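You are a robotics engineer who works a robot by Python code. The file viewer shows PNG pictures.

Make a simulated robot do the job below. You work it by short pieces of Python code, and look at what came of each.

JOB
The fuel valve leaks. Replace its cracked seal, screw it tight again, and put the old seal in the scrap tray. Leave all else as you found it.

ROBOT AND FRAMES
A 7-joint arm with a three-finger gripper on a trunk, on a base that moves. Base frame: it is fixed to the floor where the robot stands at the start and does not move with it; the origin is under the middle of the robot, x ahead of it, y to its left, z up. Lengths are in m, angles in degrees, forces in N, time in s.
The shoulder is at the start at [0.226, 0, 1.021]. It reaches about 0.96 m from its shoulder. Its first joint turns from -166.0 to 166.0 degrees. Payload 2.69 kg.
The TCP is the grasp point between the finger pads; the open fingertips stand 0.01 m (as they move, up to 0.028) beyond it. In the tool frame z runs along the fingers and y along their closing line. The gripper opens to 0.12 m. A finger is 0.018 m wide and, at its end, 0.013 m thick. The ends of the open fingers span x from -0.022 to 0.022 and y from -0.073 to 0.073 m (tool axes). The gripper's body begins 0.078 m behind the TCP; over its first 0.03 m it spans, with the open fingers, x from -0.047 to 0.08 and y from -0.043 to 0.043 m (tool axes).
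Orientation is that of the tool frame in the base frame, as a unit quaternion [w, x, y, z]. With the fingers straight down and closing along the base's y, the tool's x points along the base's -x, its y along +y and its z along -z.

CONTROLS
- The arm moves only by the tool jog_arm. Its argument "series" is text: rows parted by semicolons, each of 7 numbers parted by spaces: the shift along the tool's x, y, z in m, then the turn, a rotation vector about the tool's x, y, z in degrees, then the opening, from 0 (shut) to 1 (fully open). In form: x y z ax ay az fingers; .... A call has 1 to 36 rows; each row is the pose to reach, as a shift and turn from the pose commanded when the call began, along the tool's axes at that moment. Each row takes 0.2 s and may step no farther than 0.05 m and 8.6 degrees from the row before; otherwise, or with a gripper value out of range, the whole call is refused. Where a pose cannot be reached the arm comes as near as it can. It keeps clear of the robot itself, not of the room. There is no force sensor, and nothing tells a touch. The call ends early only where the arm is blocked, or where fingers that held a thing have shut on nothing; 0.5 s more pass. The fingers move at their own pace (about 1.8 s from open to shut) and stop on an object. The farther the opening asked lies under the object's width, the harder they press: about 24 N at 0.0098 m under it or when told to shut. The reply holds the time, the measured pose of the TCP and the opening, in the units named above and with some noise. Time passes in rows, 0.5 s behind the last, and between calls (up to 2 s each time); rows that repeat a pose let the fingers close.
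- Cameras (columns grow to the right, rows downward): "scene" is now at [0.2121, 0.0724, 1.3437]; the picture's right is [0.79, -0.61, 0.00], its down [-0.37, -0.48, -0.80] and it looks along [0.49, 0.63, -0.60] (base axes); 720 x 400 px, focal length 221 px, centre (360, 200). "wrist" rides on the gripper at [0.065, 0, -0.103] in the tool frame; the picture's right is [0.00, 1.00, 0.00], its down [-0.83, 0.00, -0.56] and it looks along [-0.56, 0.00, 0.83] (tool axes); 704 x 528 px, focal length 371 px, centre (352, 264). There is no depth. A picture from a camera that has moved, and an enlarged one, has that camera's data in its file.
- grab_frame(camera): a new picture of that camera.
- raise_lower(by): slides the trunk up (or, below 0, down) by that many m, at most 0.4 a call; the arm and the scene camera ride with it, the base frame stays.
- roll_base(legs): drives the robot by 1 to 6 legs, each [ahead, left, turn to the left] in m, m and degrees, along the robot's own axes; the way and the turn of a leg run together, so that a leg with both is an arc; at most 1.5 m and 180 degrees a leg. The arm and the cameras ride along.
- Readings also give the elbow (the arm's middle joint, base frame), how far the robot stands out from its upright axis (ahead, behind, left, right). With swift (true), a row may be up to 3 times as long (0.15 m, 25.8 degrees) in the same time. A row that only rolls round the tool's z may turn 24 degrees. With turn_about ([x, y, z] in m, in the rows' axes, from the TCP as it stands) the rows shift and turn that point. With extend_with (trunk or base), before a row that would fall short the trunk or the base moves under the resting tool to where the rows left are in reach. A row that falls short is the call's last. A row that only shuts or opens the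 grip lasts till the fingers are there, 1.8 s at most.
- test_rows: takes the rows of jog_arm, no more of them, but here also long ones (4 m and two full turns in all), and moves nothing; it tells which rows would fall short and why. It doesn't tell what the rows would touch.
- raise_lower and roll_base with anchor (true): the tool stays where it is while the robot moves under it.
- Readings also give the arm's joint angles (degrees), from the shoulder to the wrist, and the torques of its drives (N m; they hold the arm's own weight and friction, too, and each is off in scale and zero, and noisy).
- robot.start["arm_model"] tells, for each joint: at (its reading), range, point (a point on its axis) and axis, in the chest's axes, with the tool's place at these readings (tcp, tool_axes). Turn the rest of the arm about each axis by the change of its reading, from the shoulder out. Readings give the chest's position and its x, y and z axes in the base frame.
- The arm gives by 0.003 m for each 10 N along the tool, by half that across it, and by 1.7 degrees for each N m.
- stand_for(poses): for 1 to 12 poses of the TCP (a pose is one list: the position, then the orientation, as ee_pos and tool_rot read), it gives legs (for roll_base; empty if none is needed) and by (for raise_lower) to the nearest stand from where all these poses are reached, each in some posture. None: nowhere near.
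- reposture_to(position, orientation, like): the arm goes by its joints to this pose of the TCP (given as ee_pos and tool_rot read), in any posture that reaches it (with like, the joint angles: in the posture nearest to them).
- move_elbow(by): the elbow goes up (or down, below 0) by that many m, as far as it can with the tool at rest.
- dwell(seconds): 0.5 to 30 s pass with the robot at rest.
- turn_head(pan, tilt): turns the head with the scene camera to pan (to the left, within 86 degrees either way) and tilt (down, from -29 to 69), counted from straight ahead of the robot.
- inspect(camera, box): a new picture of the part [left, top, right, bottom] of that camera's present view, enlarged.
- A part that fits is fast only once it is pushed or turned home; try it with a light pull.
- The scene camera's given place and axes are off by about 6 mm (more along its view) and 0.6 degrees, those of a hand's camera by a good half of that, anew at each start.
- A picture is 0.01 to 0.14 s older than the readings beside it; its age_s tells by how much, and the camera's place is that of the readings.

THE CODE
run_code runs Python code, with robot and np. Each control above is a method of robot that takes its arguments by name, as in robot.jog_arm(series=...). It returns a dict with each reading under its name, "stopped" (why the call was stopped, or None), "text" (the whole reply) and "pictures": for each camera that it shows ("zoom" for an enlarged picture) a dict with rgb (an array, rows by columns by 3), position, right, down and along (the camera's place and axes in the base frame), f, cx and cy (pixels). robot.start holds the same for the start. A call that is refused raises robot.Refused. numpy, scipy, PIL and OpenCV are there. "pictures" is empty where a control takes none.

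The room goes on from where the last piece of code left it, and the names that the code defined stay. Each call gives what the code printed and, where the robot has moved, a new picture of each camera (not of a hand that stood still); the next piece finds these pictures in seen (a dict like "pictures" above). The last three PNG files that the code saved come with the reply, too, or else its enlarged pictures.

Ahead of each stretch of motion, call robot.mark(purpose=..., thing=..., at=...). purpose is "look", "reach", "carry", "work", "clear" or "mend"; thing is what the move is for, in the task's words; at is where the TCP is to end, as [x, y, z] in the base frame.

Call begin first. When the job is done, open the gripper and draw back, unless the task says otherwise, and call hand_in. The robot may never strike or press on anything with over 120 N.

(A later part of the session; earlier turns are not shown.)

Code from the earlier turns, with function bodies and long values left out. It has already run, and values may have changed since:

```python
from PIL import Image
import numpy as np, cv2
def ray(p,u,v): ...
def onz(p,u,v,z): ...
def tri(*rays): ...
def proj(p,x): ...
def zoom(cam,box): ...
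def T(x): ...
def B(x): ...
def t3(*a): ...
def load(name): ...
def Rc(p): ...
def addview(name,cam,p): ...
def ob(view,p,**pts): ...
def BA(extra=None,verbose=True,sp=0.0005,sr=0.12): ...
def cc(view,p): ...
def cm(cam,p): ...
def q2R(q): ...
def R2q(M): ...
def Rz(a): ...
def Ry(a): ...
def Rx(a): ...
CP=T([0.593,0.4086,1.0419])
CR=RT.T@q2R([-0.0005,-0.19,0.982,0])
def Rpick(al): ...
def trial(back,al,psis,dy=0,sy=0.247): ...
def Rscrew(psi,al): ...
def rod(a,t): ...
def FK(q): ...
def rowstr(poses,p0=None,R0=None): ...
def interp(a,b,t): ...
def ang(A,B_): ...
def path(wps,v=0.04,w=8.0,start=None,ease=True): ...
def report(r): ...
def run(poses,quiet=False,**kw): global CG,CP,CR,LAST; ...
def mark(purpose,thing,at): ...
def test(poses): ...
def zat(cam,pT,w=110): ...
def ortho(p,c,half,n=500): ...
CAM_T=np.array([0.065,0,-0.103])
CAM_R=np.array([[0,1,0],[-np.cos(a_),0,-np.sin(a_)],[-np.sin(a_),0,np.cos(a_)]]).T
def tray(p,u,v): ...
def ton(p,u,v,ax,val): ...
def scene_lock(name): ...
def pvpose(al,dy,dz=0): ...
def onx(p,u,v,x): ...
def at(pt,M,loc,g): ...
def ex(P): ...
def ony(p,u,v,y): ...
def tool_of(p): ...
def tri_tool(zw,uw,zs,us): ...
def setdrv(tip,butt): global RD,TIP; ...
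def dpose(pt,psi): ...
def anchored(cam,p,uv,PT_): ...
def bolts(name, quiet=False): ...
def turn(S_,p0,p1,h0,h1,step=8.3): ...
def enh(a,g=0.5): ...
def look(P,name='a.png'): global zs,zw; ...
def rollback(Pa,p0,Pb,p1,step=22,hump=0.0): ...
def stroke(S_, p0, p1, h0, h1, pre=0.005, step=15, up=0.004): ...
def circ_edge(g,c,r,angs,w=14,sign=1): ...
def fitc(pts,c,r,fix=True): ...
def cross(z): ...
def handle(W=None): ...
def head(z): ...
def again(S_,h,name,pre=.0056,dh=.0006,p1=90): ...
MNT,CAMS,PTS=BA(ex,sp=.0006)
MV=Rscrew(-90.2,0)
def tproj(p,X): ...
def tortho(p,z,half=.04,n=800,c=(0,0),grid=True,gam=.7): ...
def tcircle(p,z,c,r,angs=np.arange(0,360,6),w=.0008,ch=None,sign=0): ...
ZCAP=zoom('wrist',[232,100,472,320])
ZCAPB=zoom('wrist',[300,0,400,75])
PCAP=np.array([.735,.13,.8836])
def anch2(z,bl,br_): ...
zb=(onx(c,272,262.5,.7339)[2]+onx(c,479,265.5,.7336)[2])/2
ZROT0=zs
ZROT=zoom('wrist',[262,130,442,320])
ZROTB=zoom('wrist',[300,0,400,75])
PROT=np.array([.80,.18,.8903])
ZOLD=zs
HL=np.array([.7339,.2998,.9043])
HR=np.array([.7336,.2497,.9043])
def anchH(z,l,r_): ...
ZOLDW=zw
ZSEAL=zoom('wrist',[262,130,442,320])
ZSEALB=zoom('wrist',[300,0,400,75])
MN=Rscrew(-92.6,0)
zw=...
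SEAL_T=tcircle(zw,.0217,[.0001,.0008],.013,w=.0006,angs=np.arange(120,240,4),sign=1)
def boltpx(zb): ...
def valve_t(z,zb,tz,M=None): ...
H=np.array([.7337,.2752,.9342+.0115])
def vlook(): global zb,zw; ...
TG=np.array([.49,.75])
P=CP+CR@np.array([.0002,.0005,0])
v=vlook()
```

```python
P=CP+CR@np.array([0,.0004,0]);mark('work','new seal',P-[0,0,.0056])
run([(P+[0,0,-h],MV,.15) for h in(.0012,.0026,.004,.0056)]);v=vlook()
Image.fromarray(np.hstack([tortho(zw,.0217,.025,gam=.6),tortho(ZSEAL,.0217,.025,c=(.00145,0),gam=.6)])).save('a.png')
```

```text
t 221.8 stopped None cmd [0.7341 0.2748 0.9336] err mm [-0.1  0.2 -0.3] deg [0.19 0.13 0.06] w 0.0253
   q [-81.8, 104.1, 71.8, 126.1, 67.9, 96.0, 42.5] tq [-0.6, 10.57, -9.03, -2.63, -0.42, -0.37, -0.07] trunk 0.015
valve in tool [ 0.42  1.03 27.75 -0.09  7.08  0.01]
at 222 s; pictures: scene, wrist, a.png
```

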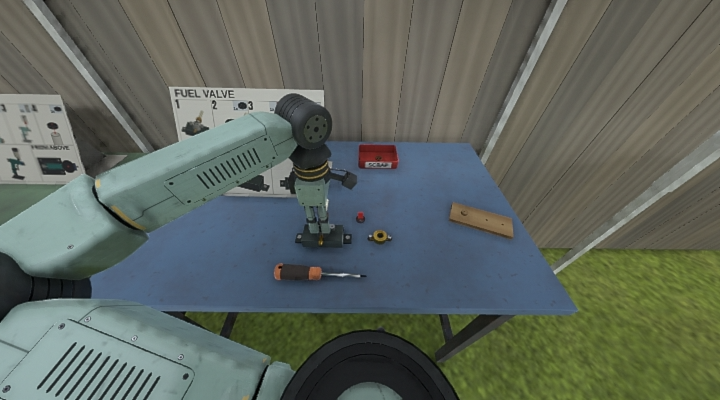

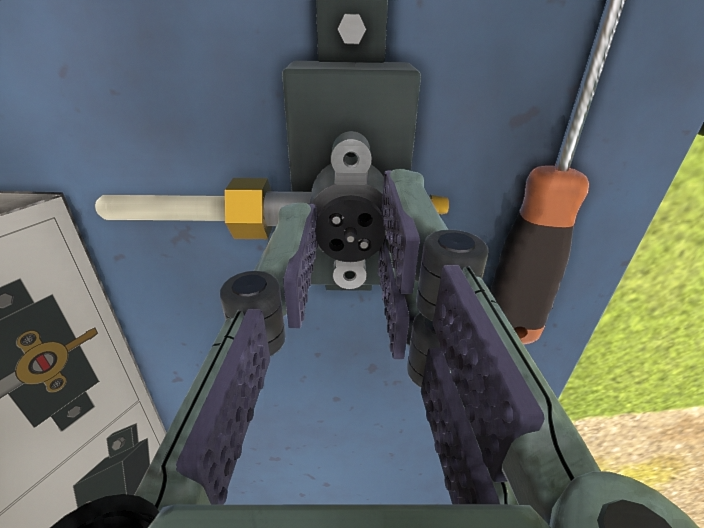

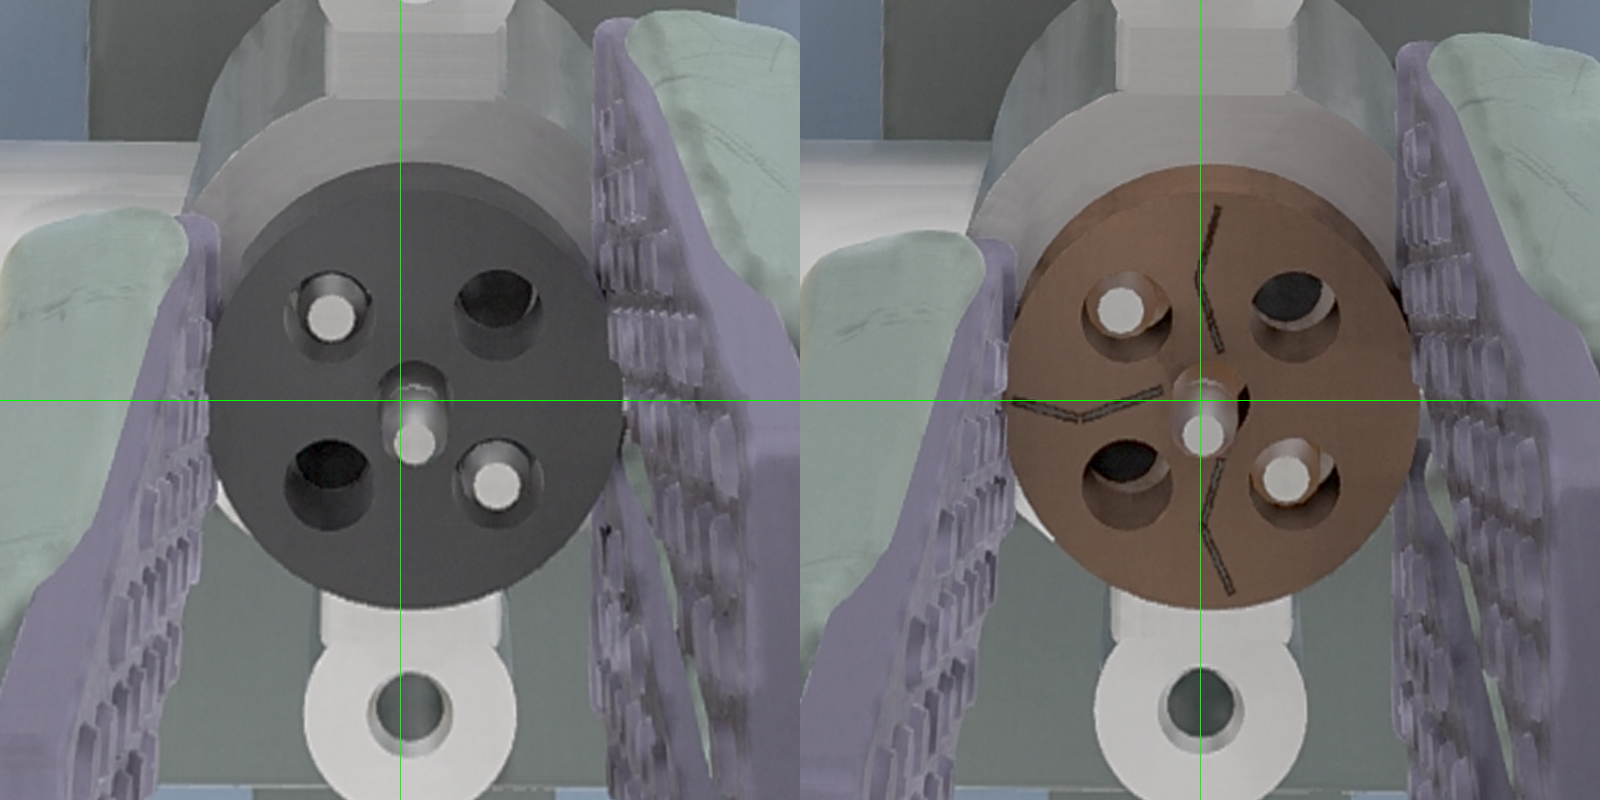

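```python
mark('clear','new seal',CP+[0,0,.03])
ps=[(CP,CR,.30)];ps+=path([(CP+[0,0,.022],CR,.30)],start=ps[-1],v=.012,ease=False);run(ps,quiet=True)
zn=zoom('wrist',[272,120,432,260])
mark('reach','valve rotor',PROT)
run(path([([.745,.25,.965],MV,.25),(PROT+[-.005,.007,.06],MV,.17),(PROT+[0,0,.026],MV,.17)],v=.03))
zw=zoom('wrist',[262,110,442,270]);zs=zat('scene',[.734,.275,.91],45)
Image.fromarray(np.hstack([tortho(zw,.026+.0363,.02),tortho(zw,.026+.011,.02)])).save('a.png')
Image.fromarray(np.vstack([np.hstack([zs['rgb'],ZOLD['rgb']])[:,:1408],np.hstack([zn['rgb'],ZOLDW['rgb']])])).save('b.png')
```

```text
t 225.1 stopped None cmd [0.8    0.18   0.9163] err mm [-0.1 -0.7  1.2] deg [0.03 0.16 0.06] w 0.0203
   q [-62.2, 107.3, 79.4, 117.7, 69.8, 91.1, 32.8] tq [-2.23, 12.26, -10.61, -2.72, -0.02, 0.02, -0.09] trunk 0.015
at 225 s; pictures: scene, wrist, a.png, b.png
```

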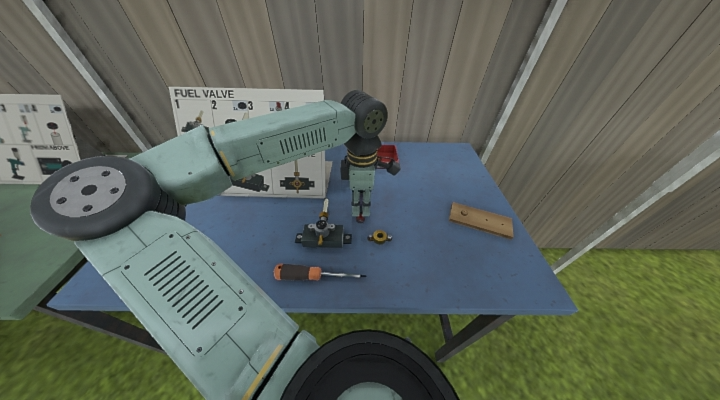

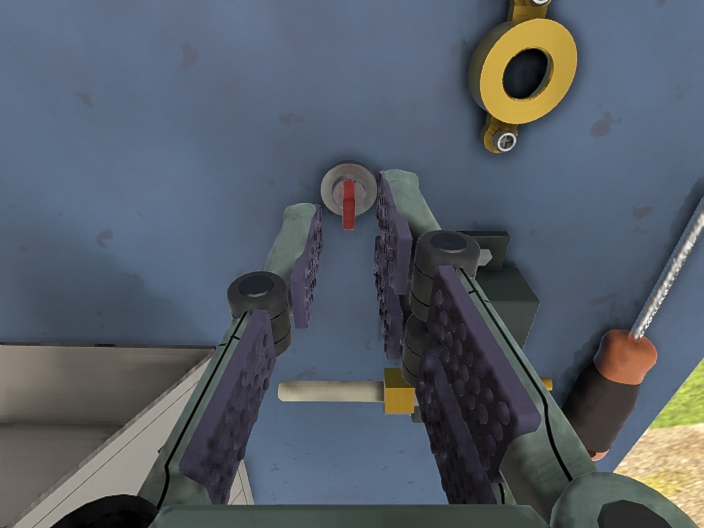

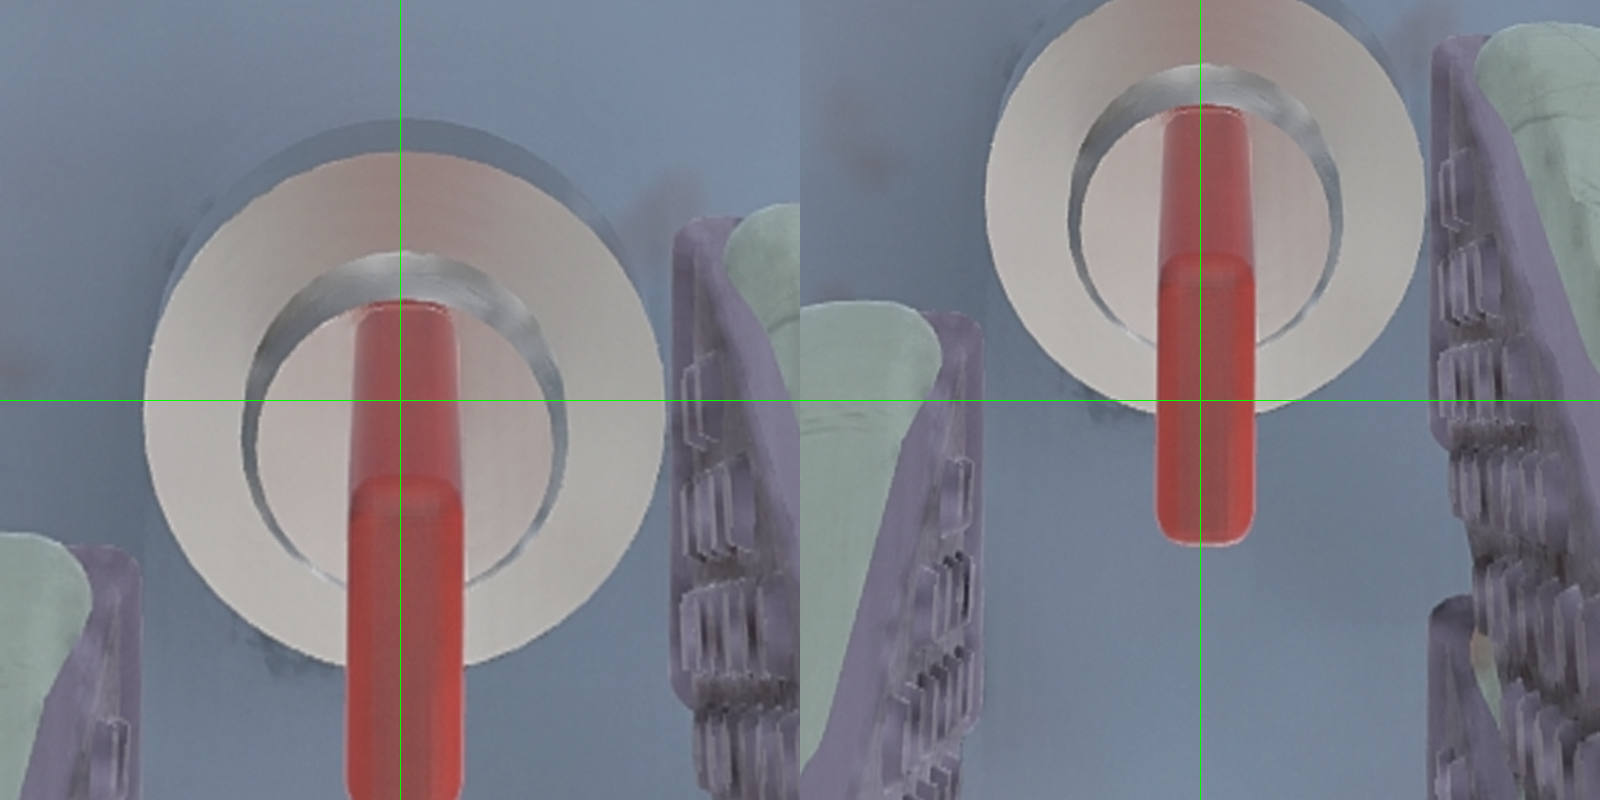

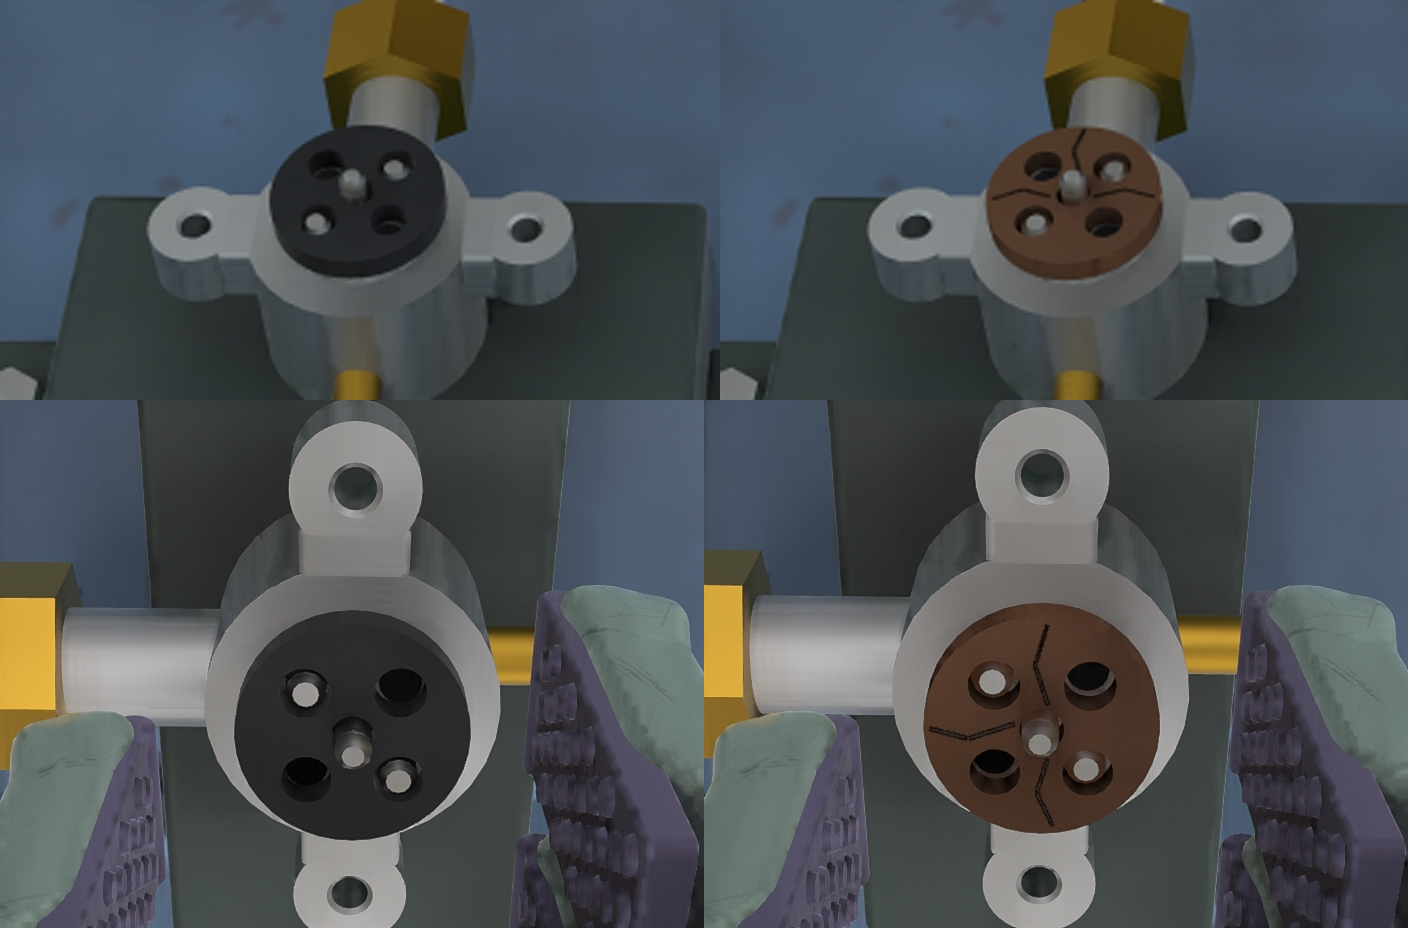

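```python
P=PROT+[0,.0003,-.0003]
run(path([(P,MV,.15)],v=.01)+[(P,MV,0)])
H=np.array([.7338,.2752,.9525+.008]);mark('carry','valve rotor',H-[0,0,.008])
run(path([(P+[-.002,.003,.05],MV,0),([.765,.23,.98],MV,0),(H+[.001,-.002,.016],MV,0),(H,MV,0)],v=.028))
def valve_t(z,zb,tz,M=None):
    M=CR if M is None else M
    im=tortho(z,tz-.9043,.008,320,(.025,0),False).astype('f4').mean(2);yy,xx=np.mgrid[-80:81,-80:81];rr=np.hypot(xx,yy)
    k=((rr>58)&(rr<80)).astype('f4');k/=k.sum();k-=(rr<42)/(rr<42).sum();f=cv2.filter2D(im,-1,k)[80:240,80:240];j,i=np.unravel_index(np.argmax(f),f.shape)
    h=[.025-(j-80)*5e-5-.0002,(i-80)*5e-5]
    h=tcircle(z,tz-.9043,h,.0071,w=.0007,angs=np.arange(-115,116,4),sign=-1)
    o=CAM_T+CAM_R@MNT['wrist'][:3];d1=np.array([h[0],h[1],tz-.9043])-o;d1/=np.linalg.norm(d1);d2=tray(zb,*boltpx(zb))[1]
    C=(HL+HR)/2;x,e=tri((o+M.T@(C-HR),d1),(o+M.T@(C-T(PTS['boltR'])),d2))
    x[1]=h[1]+(M.T@(C-HR))[1]
    return np.round(np.r_[x*1e3,(h[0]+(M.T@(C-HR))[0])*1e3,h[2:]*1e3],2)
v=vlook()
for z in (ZROT,zw): print(tcircle(z,.0363,[-.0005,.0002],.0131,w=.0007,angs=np.arange(-68,10,2))*1e3)
Image.fromarray(np.hstack([tortho(ZROT,.0363,.03),tortho(zw,.0363,.03)])).save('a.png')
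```

```text
t 227.2 stopped None cmd [0.8    0.1803 0.89  ] err mm [ 0.8  0.  -0.4] deg [0.25 0.03 0.22] w 0.005
   q [-62.0, 105.5, 82.5, 119.1, 72.8, 88.9, 32.1] tq [-1.79, 12.6, -10.43, -2.59, -0.14, 0.08, -0.03] trunk 0.015
t 229.5 stopped None cmd [0.7338 0.2752 0.9605] err mm [-0.1 -2.1 -0.5] deg [0.1  0.06 0.22] w 0.005
   q [-81.5, 105.3, 68.5, 124.1, 65.0, 98.4, 42.7] tq [-1.48, 11.96, -9.63, -3.62, -0.08, 0.06, -0.06] trunk 0.015
valve in tool [-0.22  1.03 54.58 -0.67  7.11  0.01]
[-0.8432  0.1682 13.4394  0.0104]
[-2.371   0.1068 14.32    0.071 ]
at 229 s; pictures: scene, wrist, a.png
```

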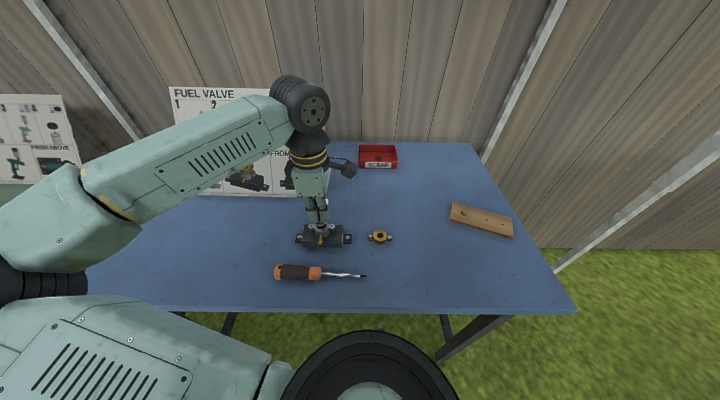

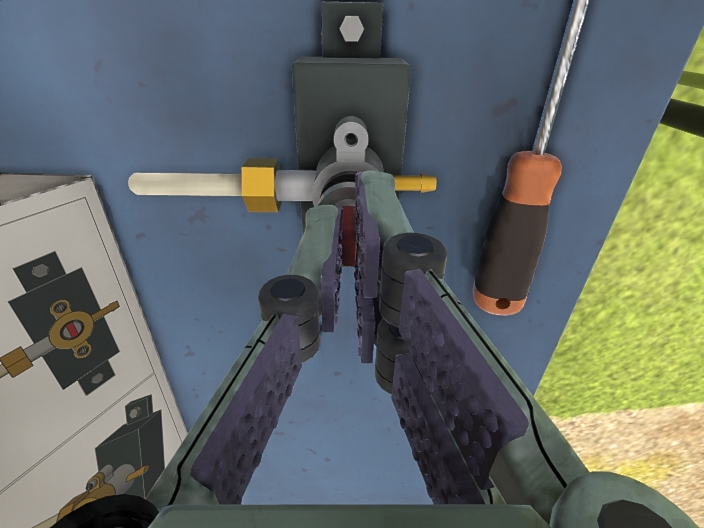

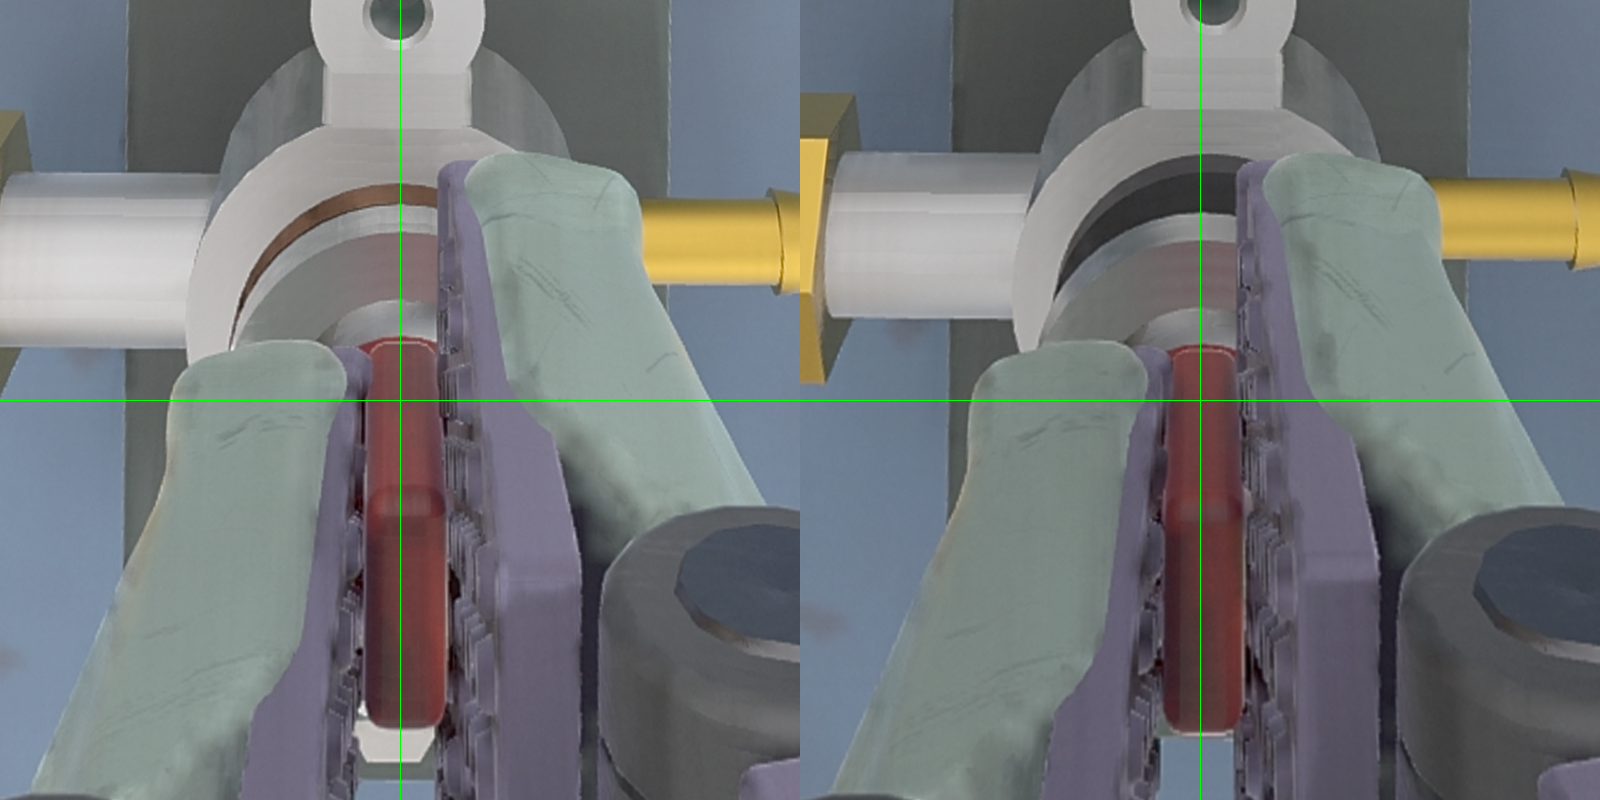

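```python
TG=np.array([-.5,.4])
P=CP+CR@np.r_[(v[:2]-TG)/1e3,0]
run([(P+[0,0,-h],MV,0) for h in(.001,.002,.0032)]);v=vlook()
if np.abs(v[:2]-TG).max()<.7:
    P=CP+CR@np.r_[.8*(v[:2]-TG)/1e3,0];d=(v[2]-46.3)/1e3
    run([(P+[0,0,-h*d],MV,0) for h in(.2,.45,.7,1)]);v=vlook()
Image.fromarray(np.hstack([tortho(ZROT,.0363,.03,c=(.0006,0)),tortho(zw,.0363,.03)])).save('a.png')
```

```text
t 230.4 stopped None cmd [0.7332 0.2749 0.9573] err mm [ 1.  -1.   0.7] deg [0.25 0.03 0.22] w 0.005
   q [-81.6, 105.0, 68.8, 124.4, 65.5, 98.2, 42.7] tq [-1.72, 11.07, -9.45, -3.37, -0.08, -0.01, -0.03] trunk 0.015
valve in tool [ 0.21  0.91 50.94 -0.37  7.12  0.01]
at 230 s; pictures: scene, wrist, a.png
```

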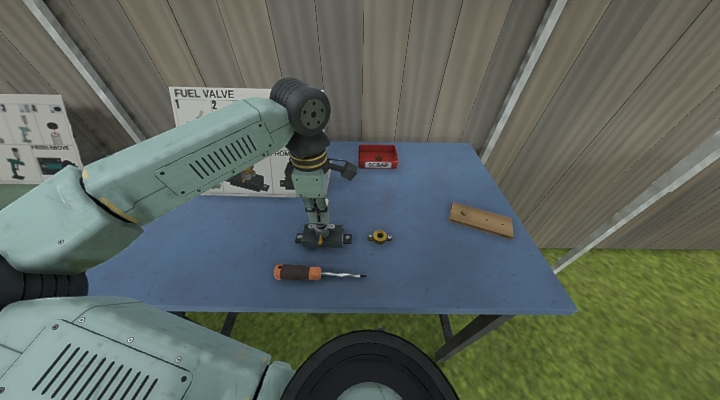

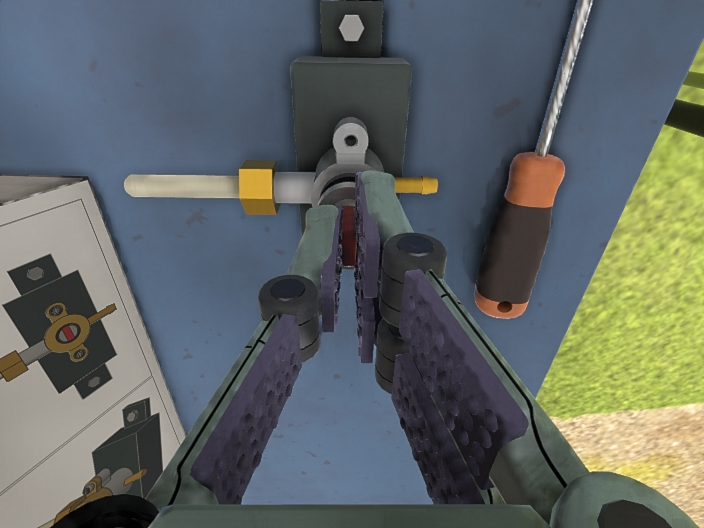

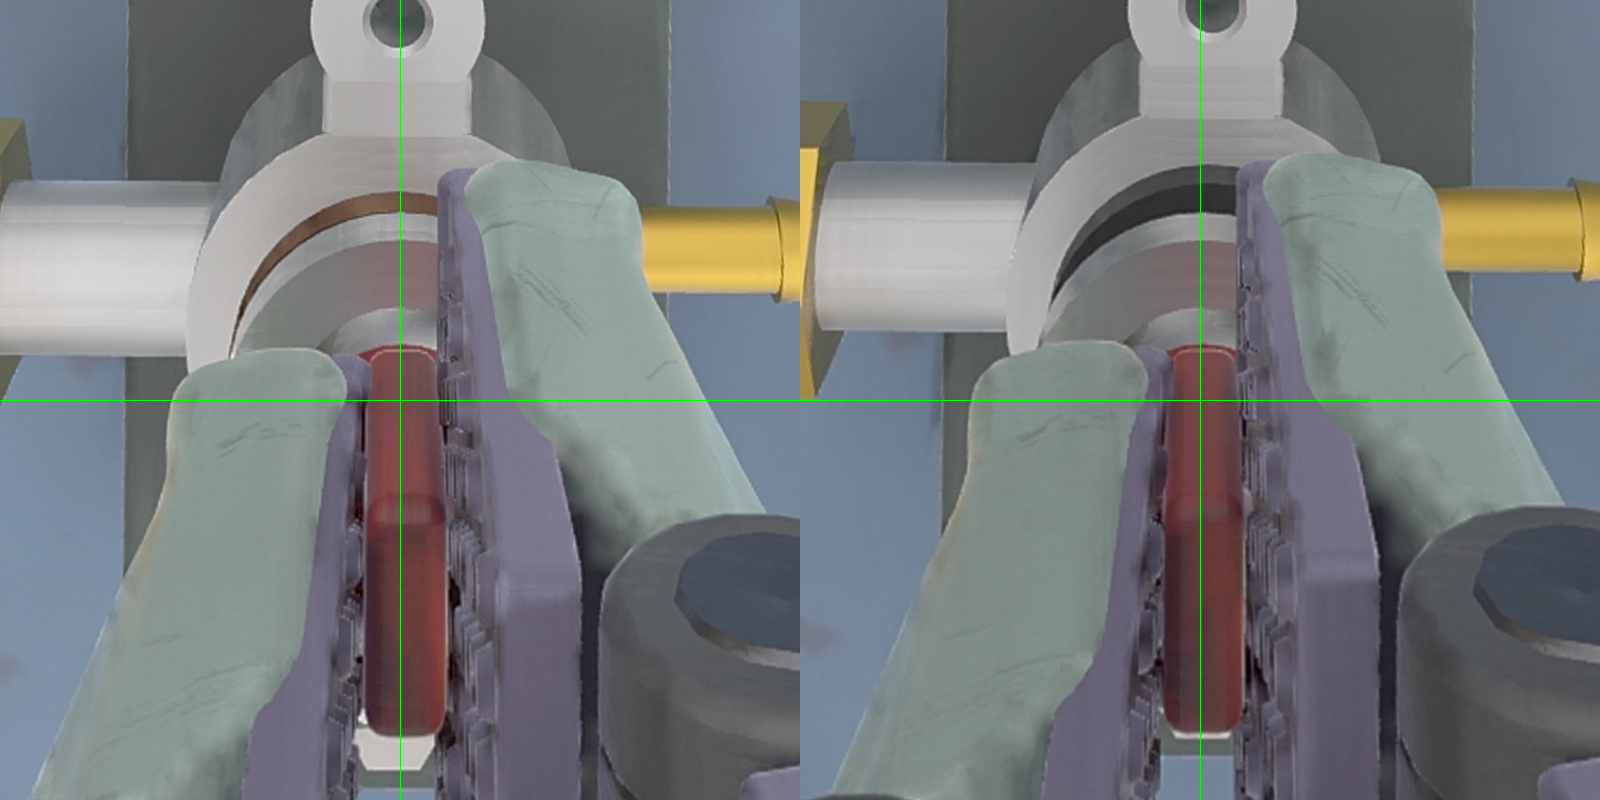

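```python
P=CP+CR@np.array([.0006,.0006,0])
run([(P+[0,0,-h],MV,0) for h in(.0003,.0012,.0024,.0036,.005)]);v=vlook()
Image.fromarray(np.hstack([tortho(ZROT,.0363,.03,c=(.0006,0)),tortho(zw,.0363,.03)])).save('a.png')
```

```text
t 231.6 stopped None cmd [0.7326 0.2743 0.9523] err mm [-0.4  0.3  0.7] deg [ 0.16 -0.03  0.22] w 0.005
   q [-81.8, 104.7, 69.2, 124.9, 65.8, 97.8, 42.5] tq [-2.03, 10.63, -8.2, -2.89, -0.1, 0.12, -0.05] trunk 0.015
valve in tool [-0.42 -0.08 47.03 -0.71  7.07  0.01]
at 232 s; pictures: scene, wrist, a.png
```

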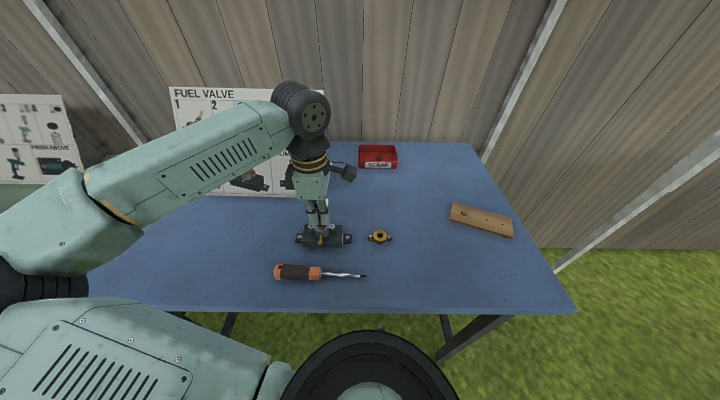

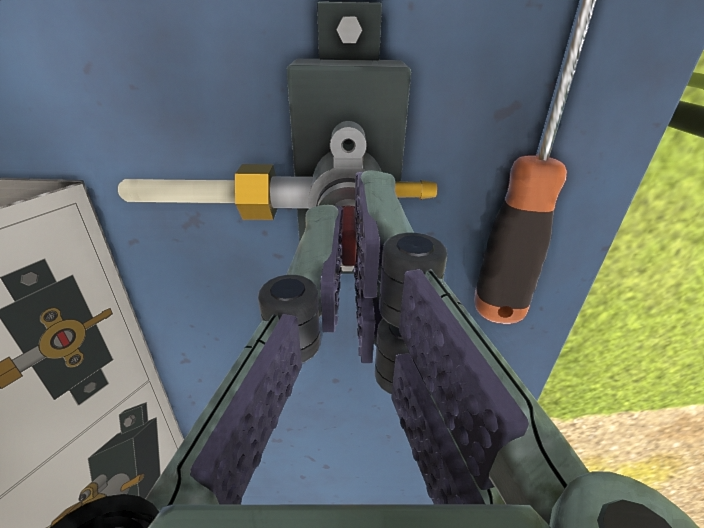

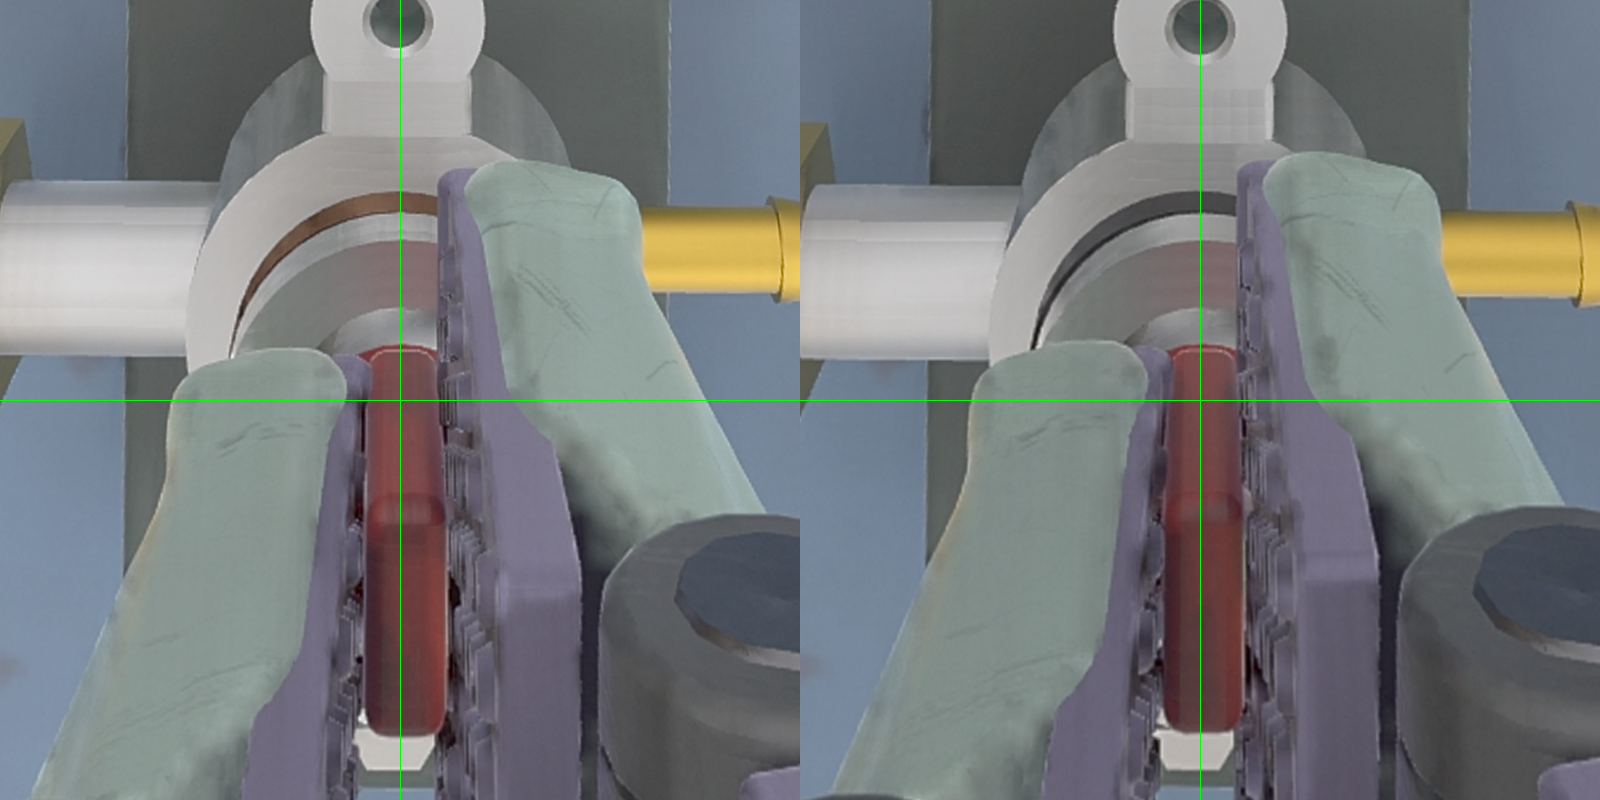

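```python
mark('clear','valve rotor',CP+[0,0,.03])
ps=[(CP+[0,0,.0004],CR,.17)];ps+=path([(CP+[0,0,.028],CR,.22)],start=ps[-1],v=.014,ease=False);run(ps,quiet=True)
zn=zoom('wrist',[262,110,442,270]);zz=CP[2]
mark('reach','valve cap',PCAP)
run(path([([.734,.24,.985],MV,.38),(PCAP+[0,.01,.06],MV,.38),(PCAP+[0,0,.0245],MV,.38)],v=.03))
zw=zoom('wrist',[252,100,452,290]);zs=zat('scene',[.734,.275,.915],48)
c0=tcircle(zw,.041,[0,0],.0172,w=.002,angs=np.r_[np.arange(40,150,4),np.arange(210,320,4)],ch=lambda a:a[...,0]-a[...,2],sign=-1);print(c0*1e3,tcircle(zw,.041,c0,.0091)*1e3)
Image.fromarray(np.hstack([tortho(zn,zz-.9162),tortho(zw,.041)])).save('a.png')
Image.fromarray(np.hstack([zs['rgb'],ZROT0['rgb']])).save('b.png')
```

```text
t 235.1 stopped None cmd [0.735  0.13   0.9076] err mm [-0.5  0.2  0.6] deg [ 0.16 -0.03  0.22] w 0.0453
   q [-60.8, 107.3, 76.4, 129.6, 68.1, 89.1, 19.3] tq [-2.28, 10.45, -9.67, -3.07, -0.12, -0.01, 0.01] trunk 0.015
[ 0.2394 -0.8886 16.9846  0.0129] [ 0.2363 -0.8765  9.0206  0.011 ]
at 235 s; pictures: scene, wrist, a.png, b.png
```

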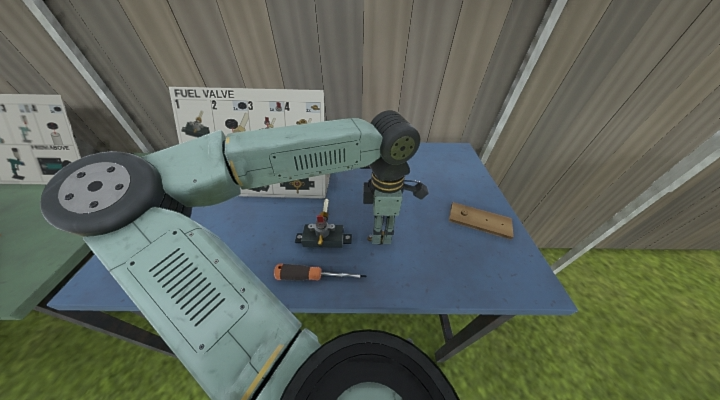

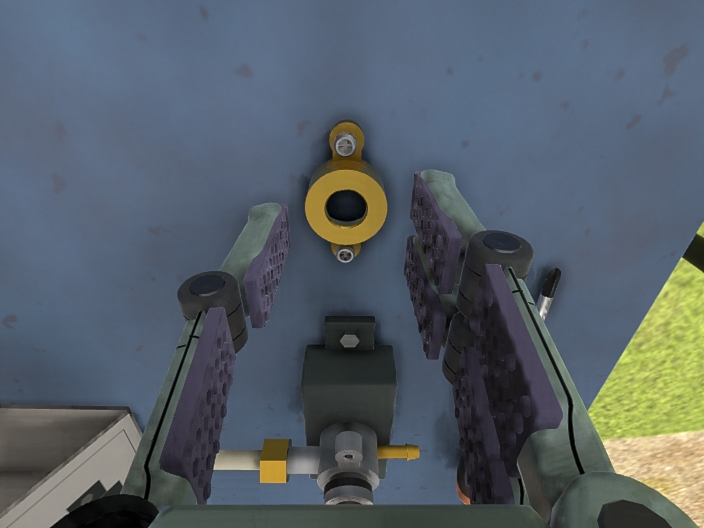

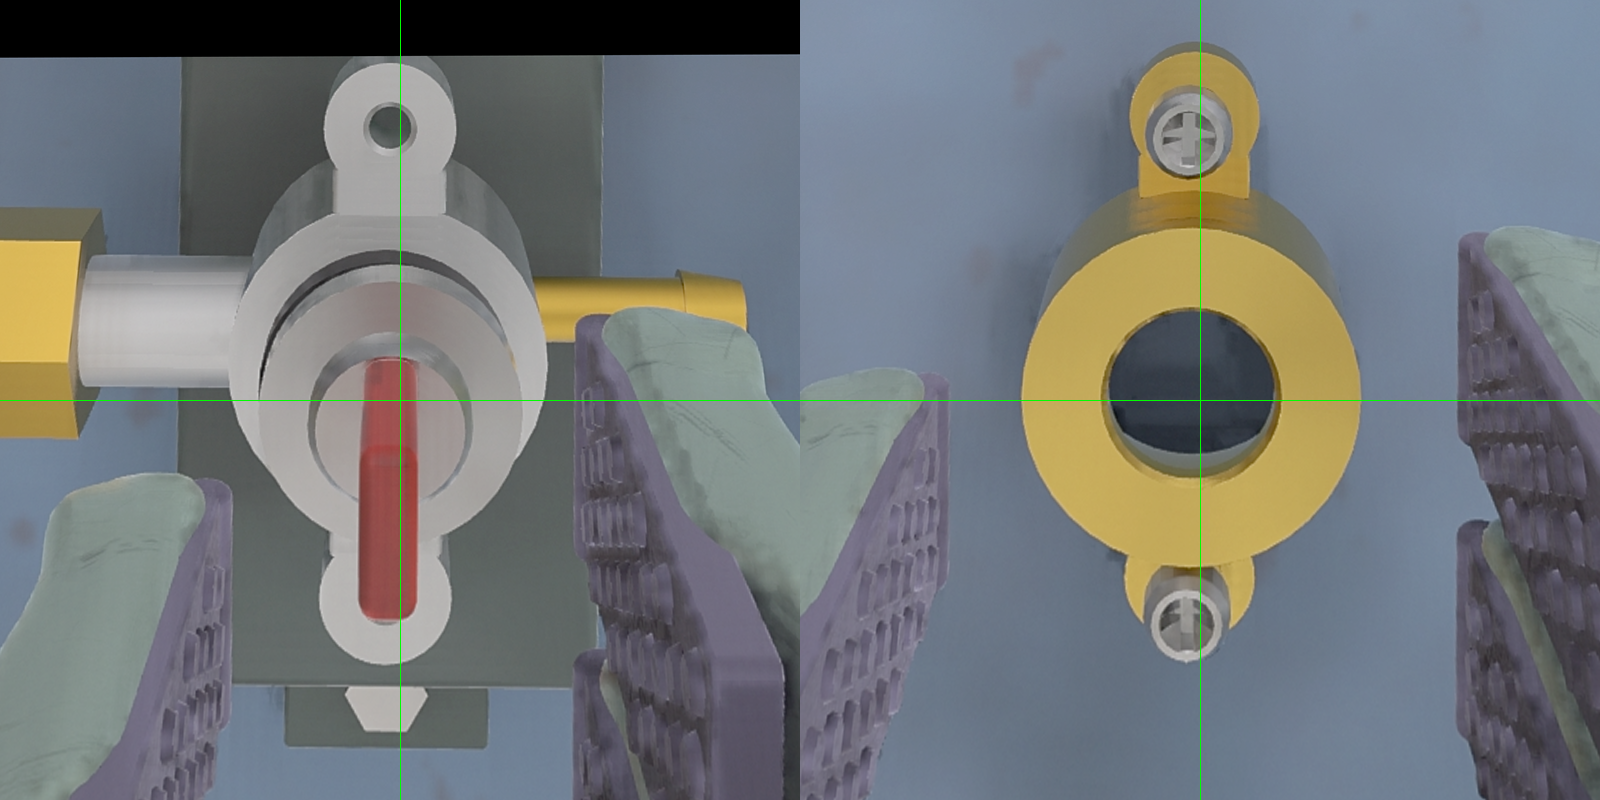

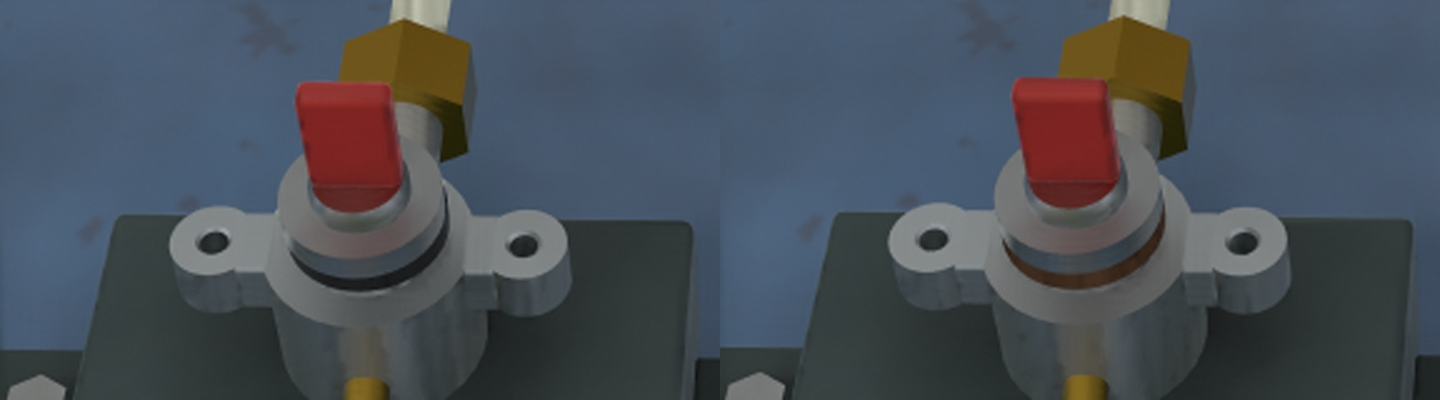

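```python
P=CP+CR@np.array([-.0001,-.0013,.0253])
run(path([(P,MV,.36)],v=.009)+[(P,MV,.2)])
H=np.array([.7332,.2746,.938+.0405]);mark('carry','valve cap',[.7332,.2746,.938])
run([(P+[0,0,h],MV,.2) for h in(.003,.008)]+path([(P+[0,.004,.06],MV,.2),([.734,.19,.992],MV,.2),(H+[0,-.004,.016],MV,.2),(H,MV,.2)],v=.025,start=(P+[0,0,.008],MV,.2)))
def vlook():
    global zw,zb
    zw=zoom('wrist',[232,80,472,300]);zb=zoom('wrist',[300,0,400,75]);v=valve_t(zw,zb,CP[2]);print('valve in tool',v);return v
v=vlook()
gold=lambda a:a[...,0]-a[...,2]
def capt(z):
    c=tcircle(z,.017,[0,.0007],.0091,w=.0012,ch=gold,angs=np.arange(-60,61,4),sign=1)
    c=tcircle(z,.017,[0,.0007],.0172,w=.0015,ch=gold,angs=np.r_[np.arange(-50,51,4),np.arange(115,150,3),np.arange(210,245,3)],sign=-1)
    e=tcircle(z,.0285,c[:2]+[.025,0],.0071,w=.001,ch=gold,angs=np.arange(-110,111,4),sign=-1)
    return np.round(np.r_[c[:3],e[:3]]*1e3,2)
print('first',capt(ZCAP),'now',capt(zw),'bolt first',boltpx(ZCAPB),'now',boltpx(zb))
zs=zat('scene',[.734,.275,.93],60)
Image.fromarray(np.hstack([tortho(ZCAP,.017),tortho(zw,.017)])).save('a.png');Image.fromarray(zs['rgb']).save('b.png')
```

```text
t 237.2 stopped None cmd [0.7363 0.1301 0.8823] err mm [-0.5  0.6 -0.1] deg [0.1  0.06 0.22] w 0.0336
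   q [-60.5, 105.8, 80.1, 130.6, 71.6, 87.1, 19.0] tq [-1.81, 11.24, -9.3, -2.78, -0.16, 0.08, -0.05] trunk 0.015
t 240.2 stopped None cmd [0.7332 0.2746 0.9785] err mm [ 0.5  1.1 -0.4] deg [0.1  0.06 0.22] w 0.0336
   q [-81.6, 106.5, 66.6, 122.5, 63.1, 99.8, 43.4] tq [-1.9, 11.42, -9.57, -3.57, -0.05, 0.01, -0.09] trunk 0.015
valve in tool [ 1.16  0.82 72.79  0.83  7.1   0.01]
first [-0.29  0.7  17.28 25.05  0.89  7.13] now [ 0.51  0.68 17.23 25.84  0.81  7.05] bolt first [362.1369 196.8984] now [360.3594 169.7604]
at 240 s; pictures: scene, wrist, a.png, b.png
```

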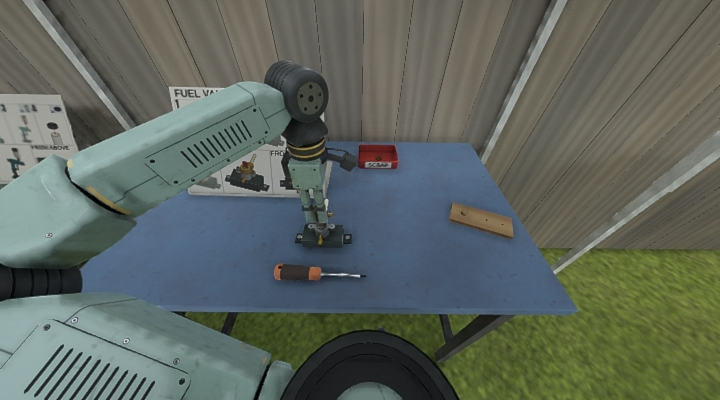

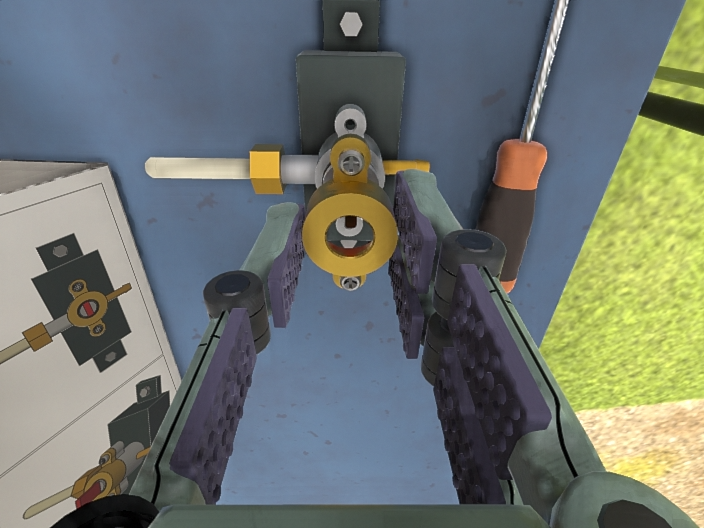

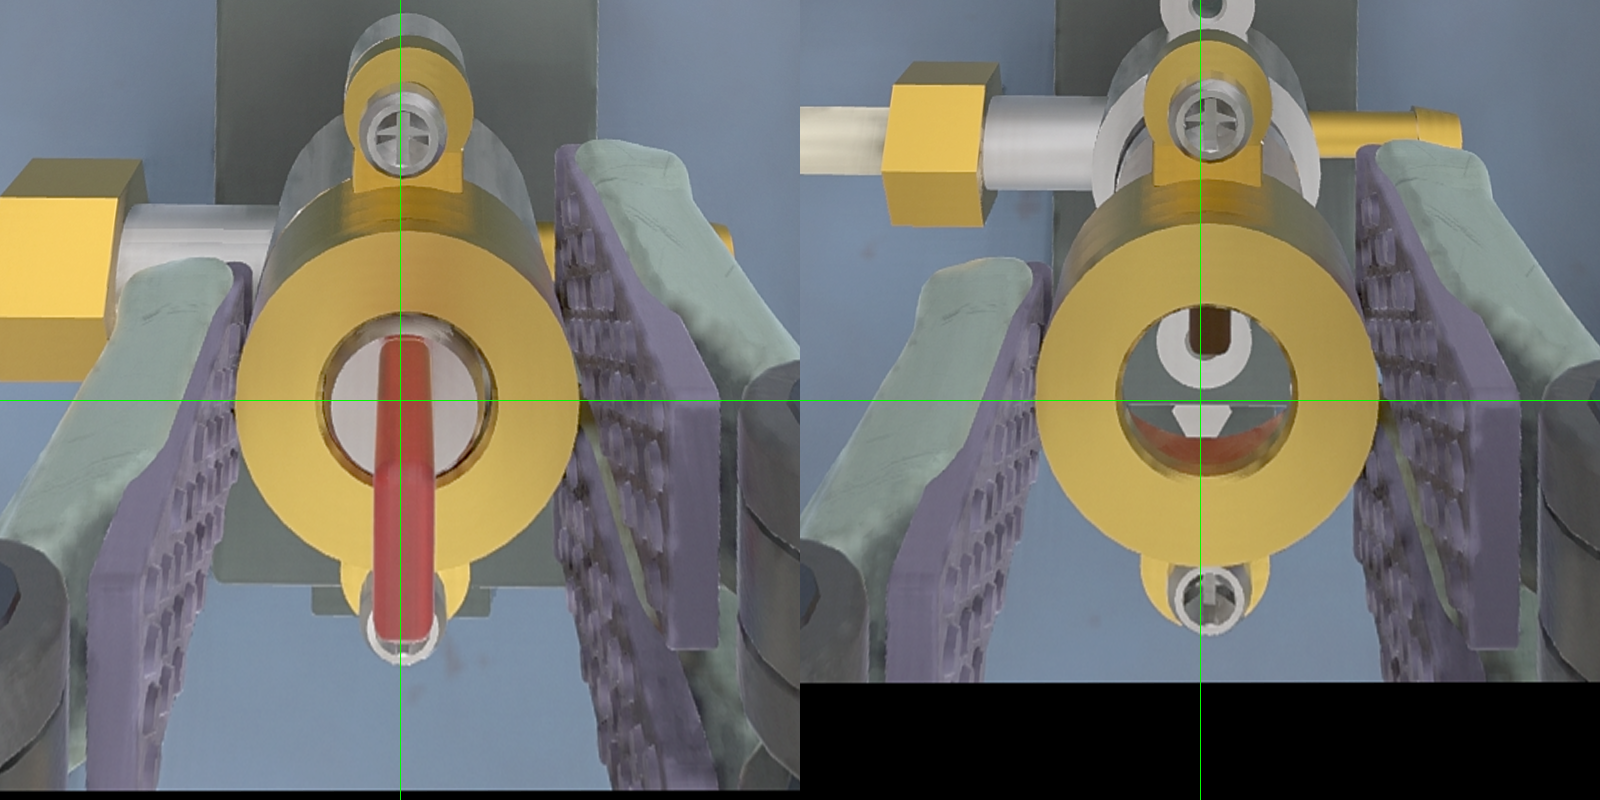

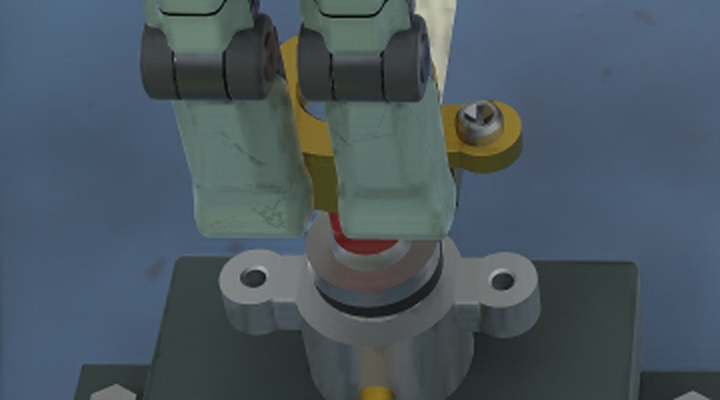

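```python
TG=np.array([.8,.75])
def bolt_t(): 
    zb=zoom('wrist',[300,0,400,75]);return ton(zb,*boltpx(zb),2,CP[2]-.8598-.0012)[:2]*1e3
OFFB=v[:2]-bolt_t();print('first grasp would read',ton(ZCAPB,*boltpx(ZCAPB),2,.938-.8598-.0012)[:2]*1e3+OFFB)
P=CP+CR@np.r_[(v[:2]-TG)/1e3,0];P[2]=.938+.0145
run(path([(P,MV,.2)],v=.005));e=bolt_t()+OFFB-TG;print(e)
zw=zoom('wrist',[232,80,472,320]);zs=zat('scene',[.734,.275,.915],60);print(capt(zw))
Image.fromarray(np.hstack([tortho(ZCAP,.017),tortho(zw,.017)])).save('a.png');Image.fromarray(zs['rgb']).save('b.png')
```

```text
first grasp would read [0.5988 0.8013]
t 241.9 stopped None cmd [0.7331 0.2742 0.9525] err mm [ 0.4 -0.9 -0.9] deg [ 0.16 -0.03  0.22] w 0.0336
   q [-81.7, 104.8, 69.3, 125.0, 65.9, 97.7, 42.5] tq [-1.2, 11.36, -9.37, -3.28, -0.24, -0.02, -0.08] trunk 0.015
[-1.4946 -0.5661]
[ 0.47  0.69 17.32 25.83  0.82  7.1 ]
at 242 s; pictures: scene, wrist, a.png, b.png
```

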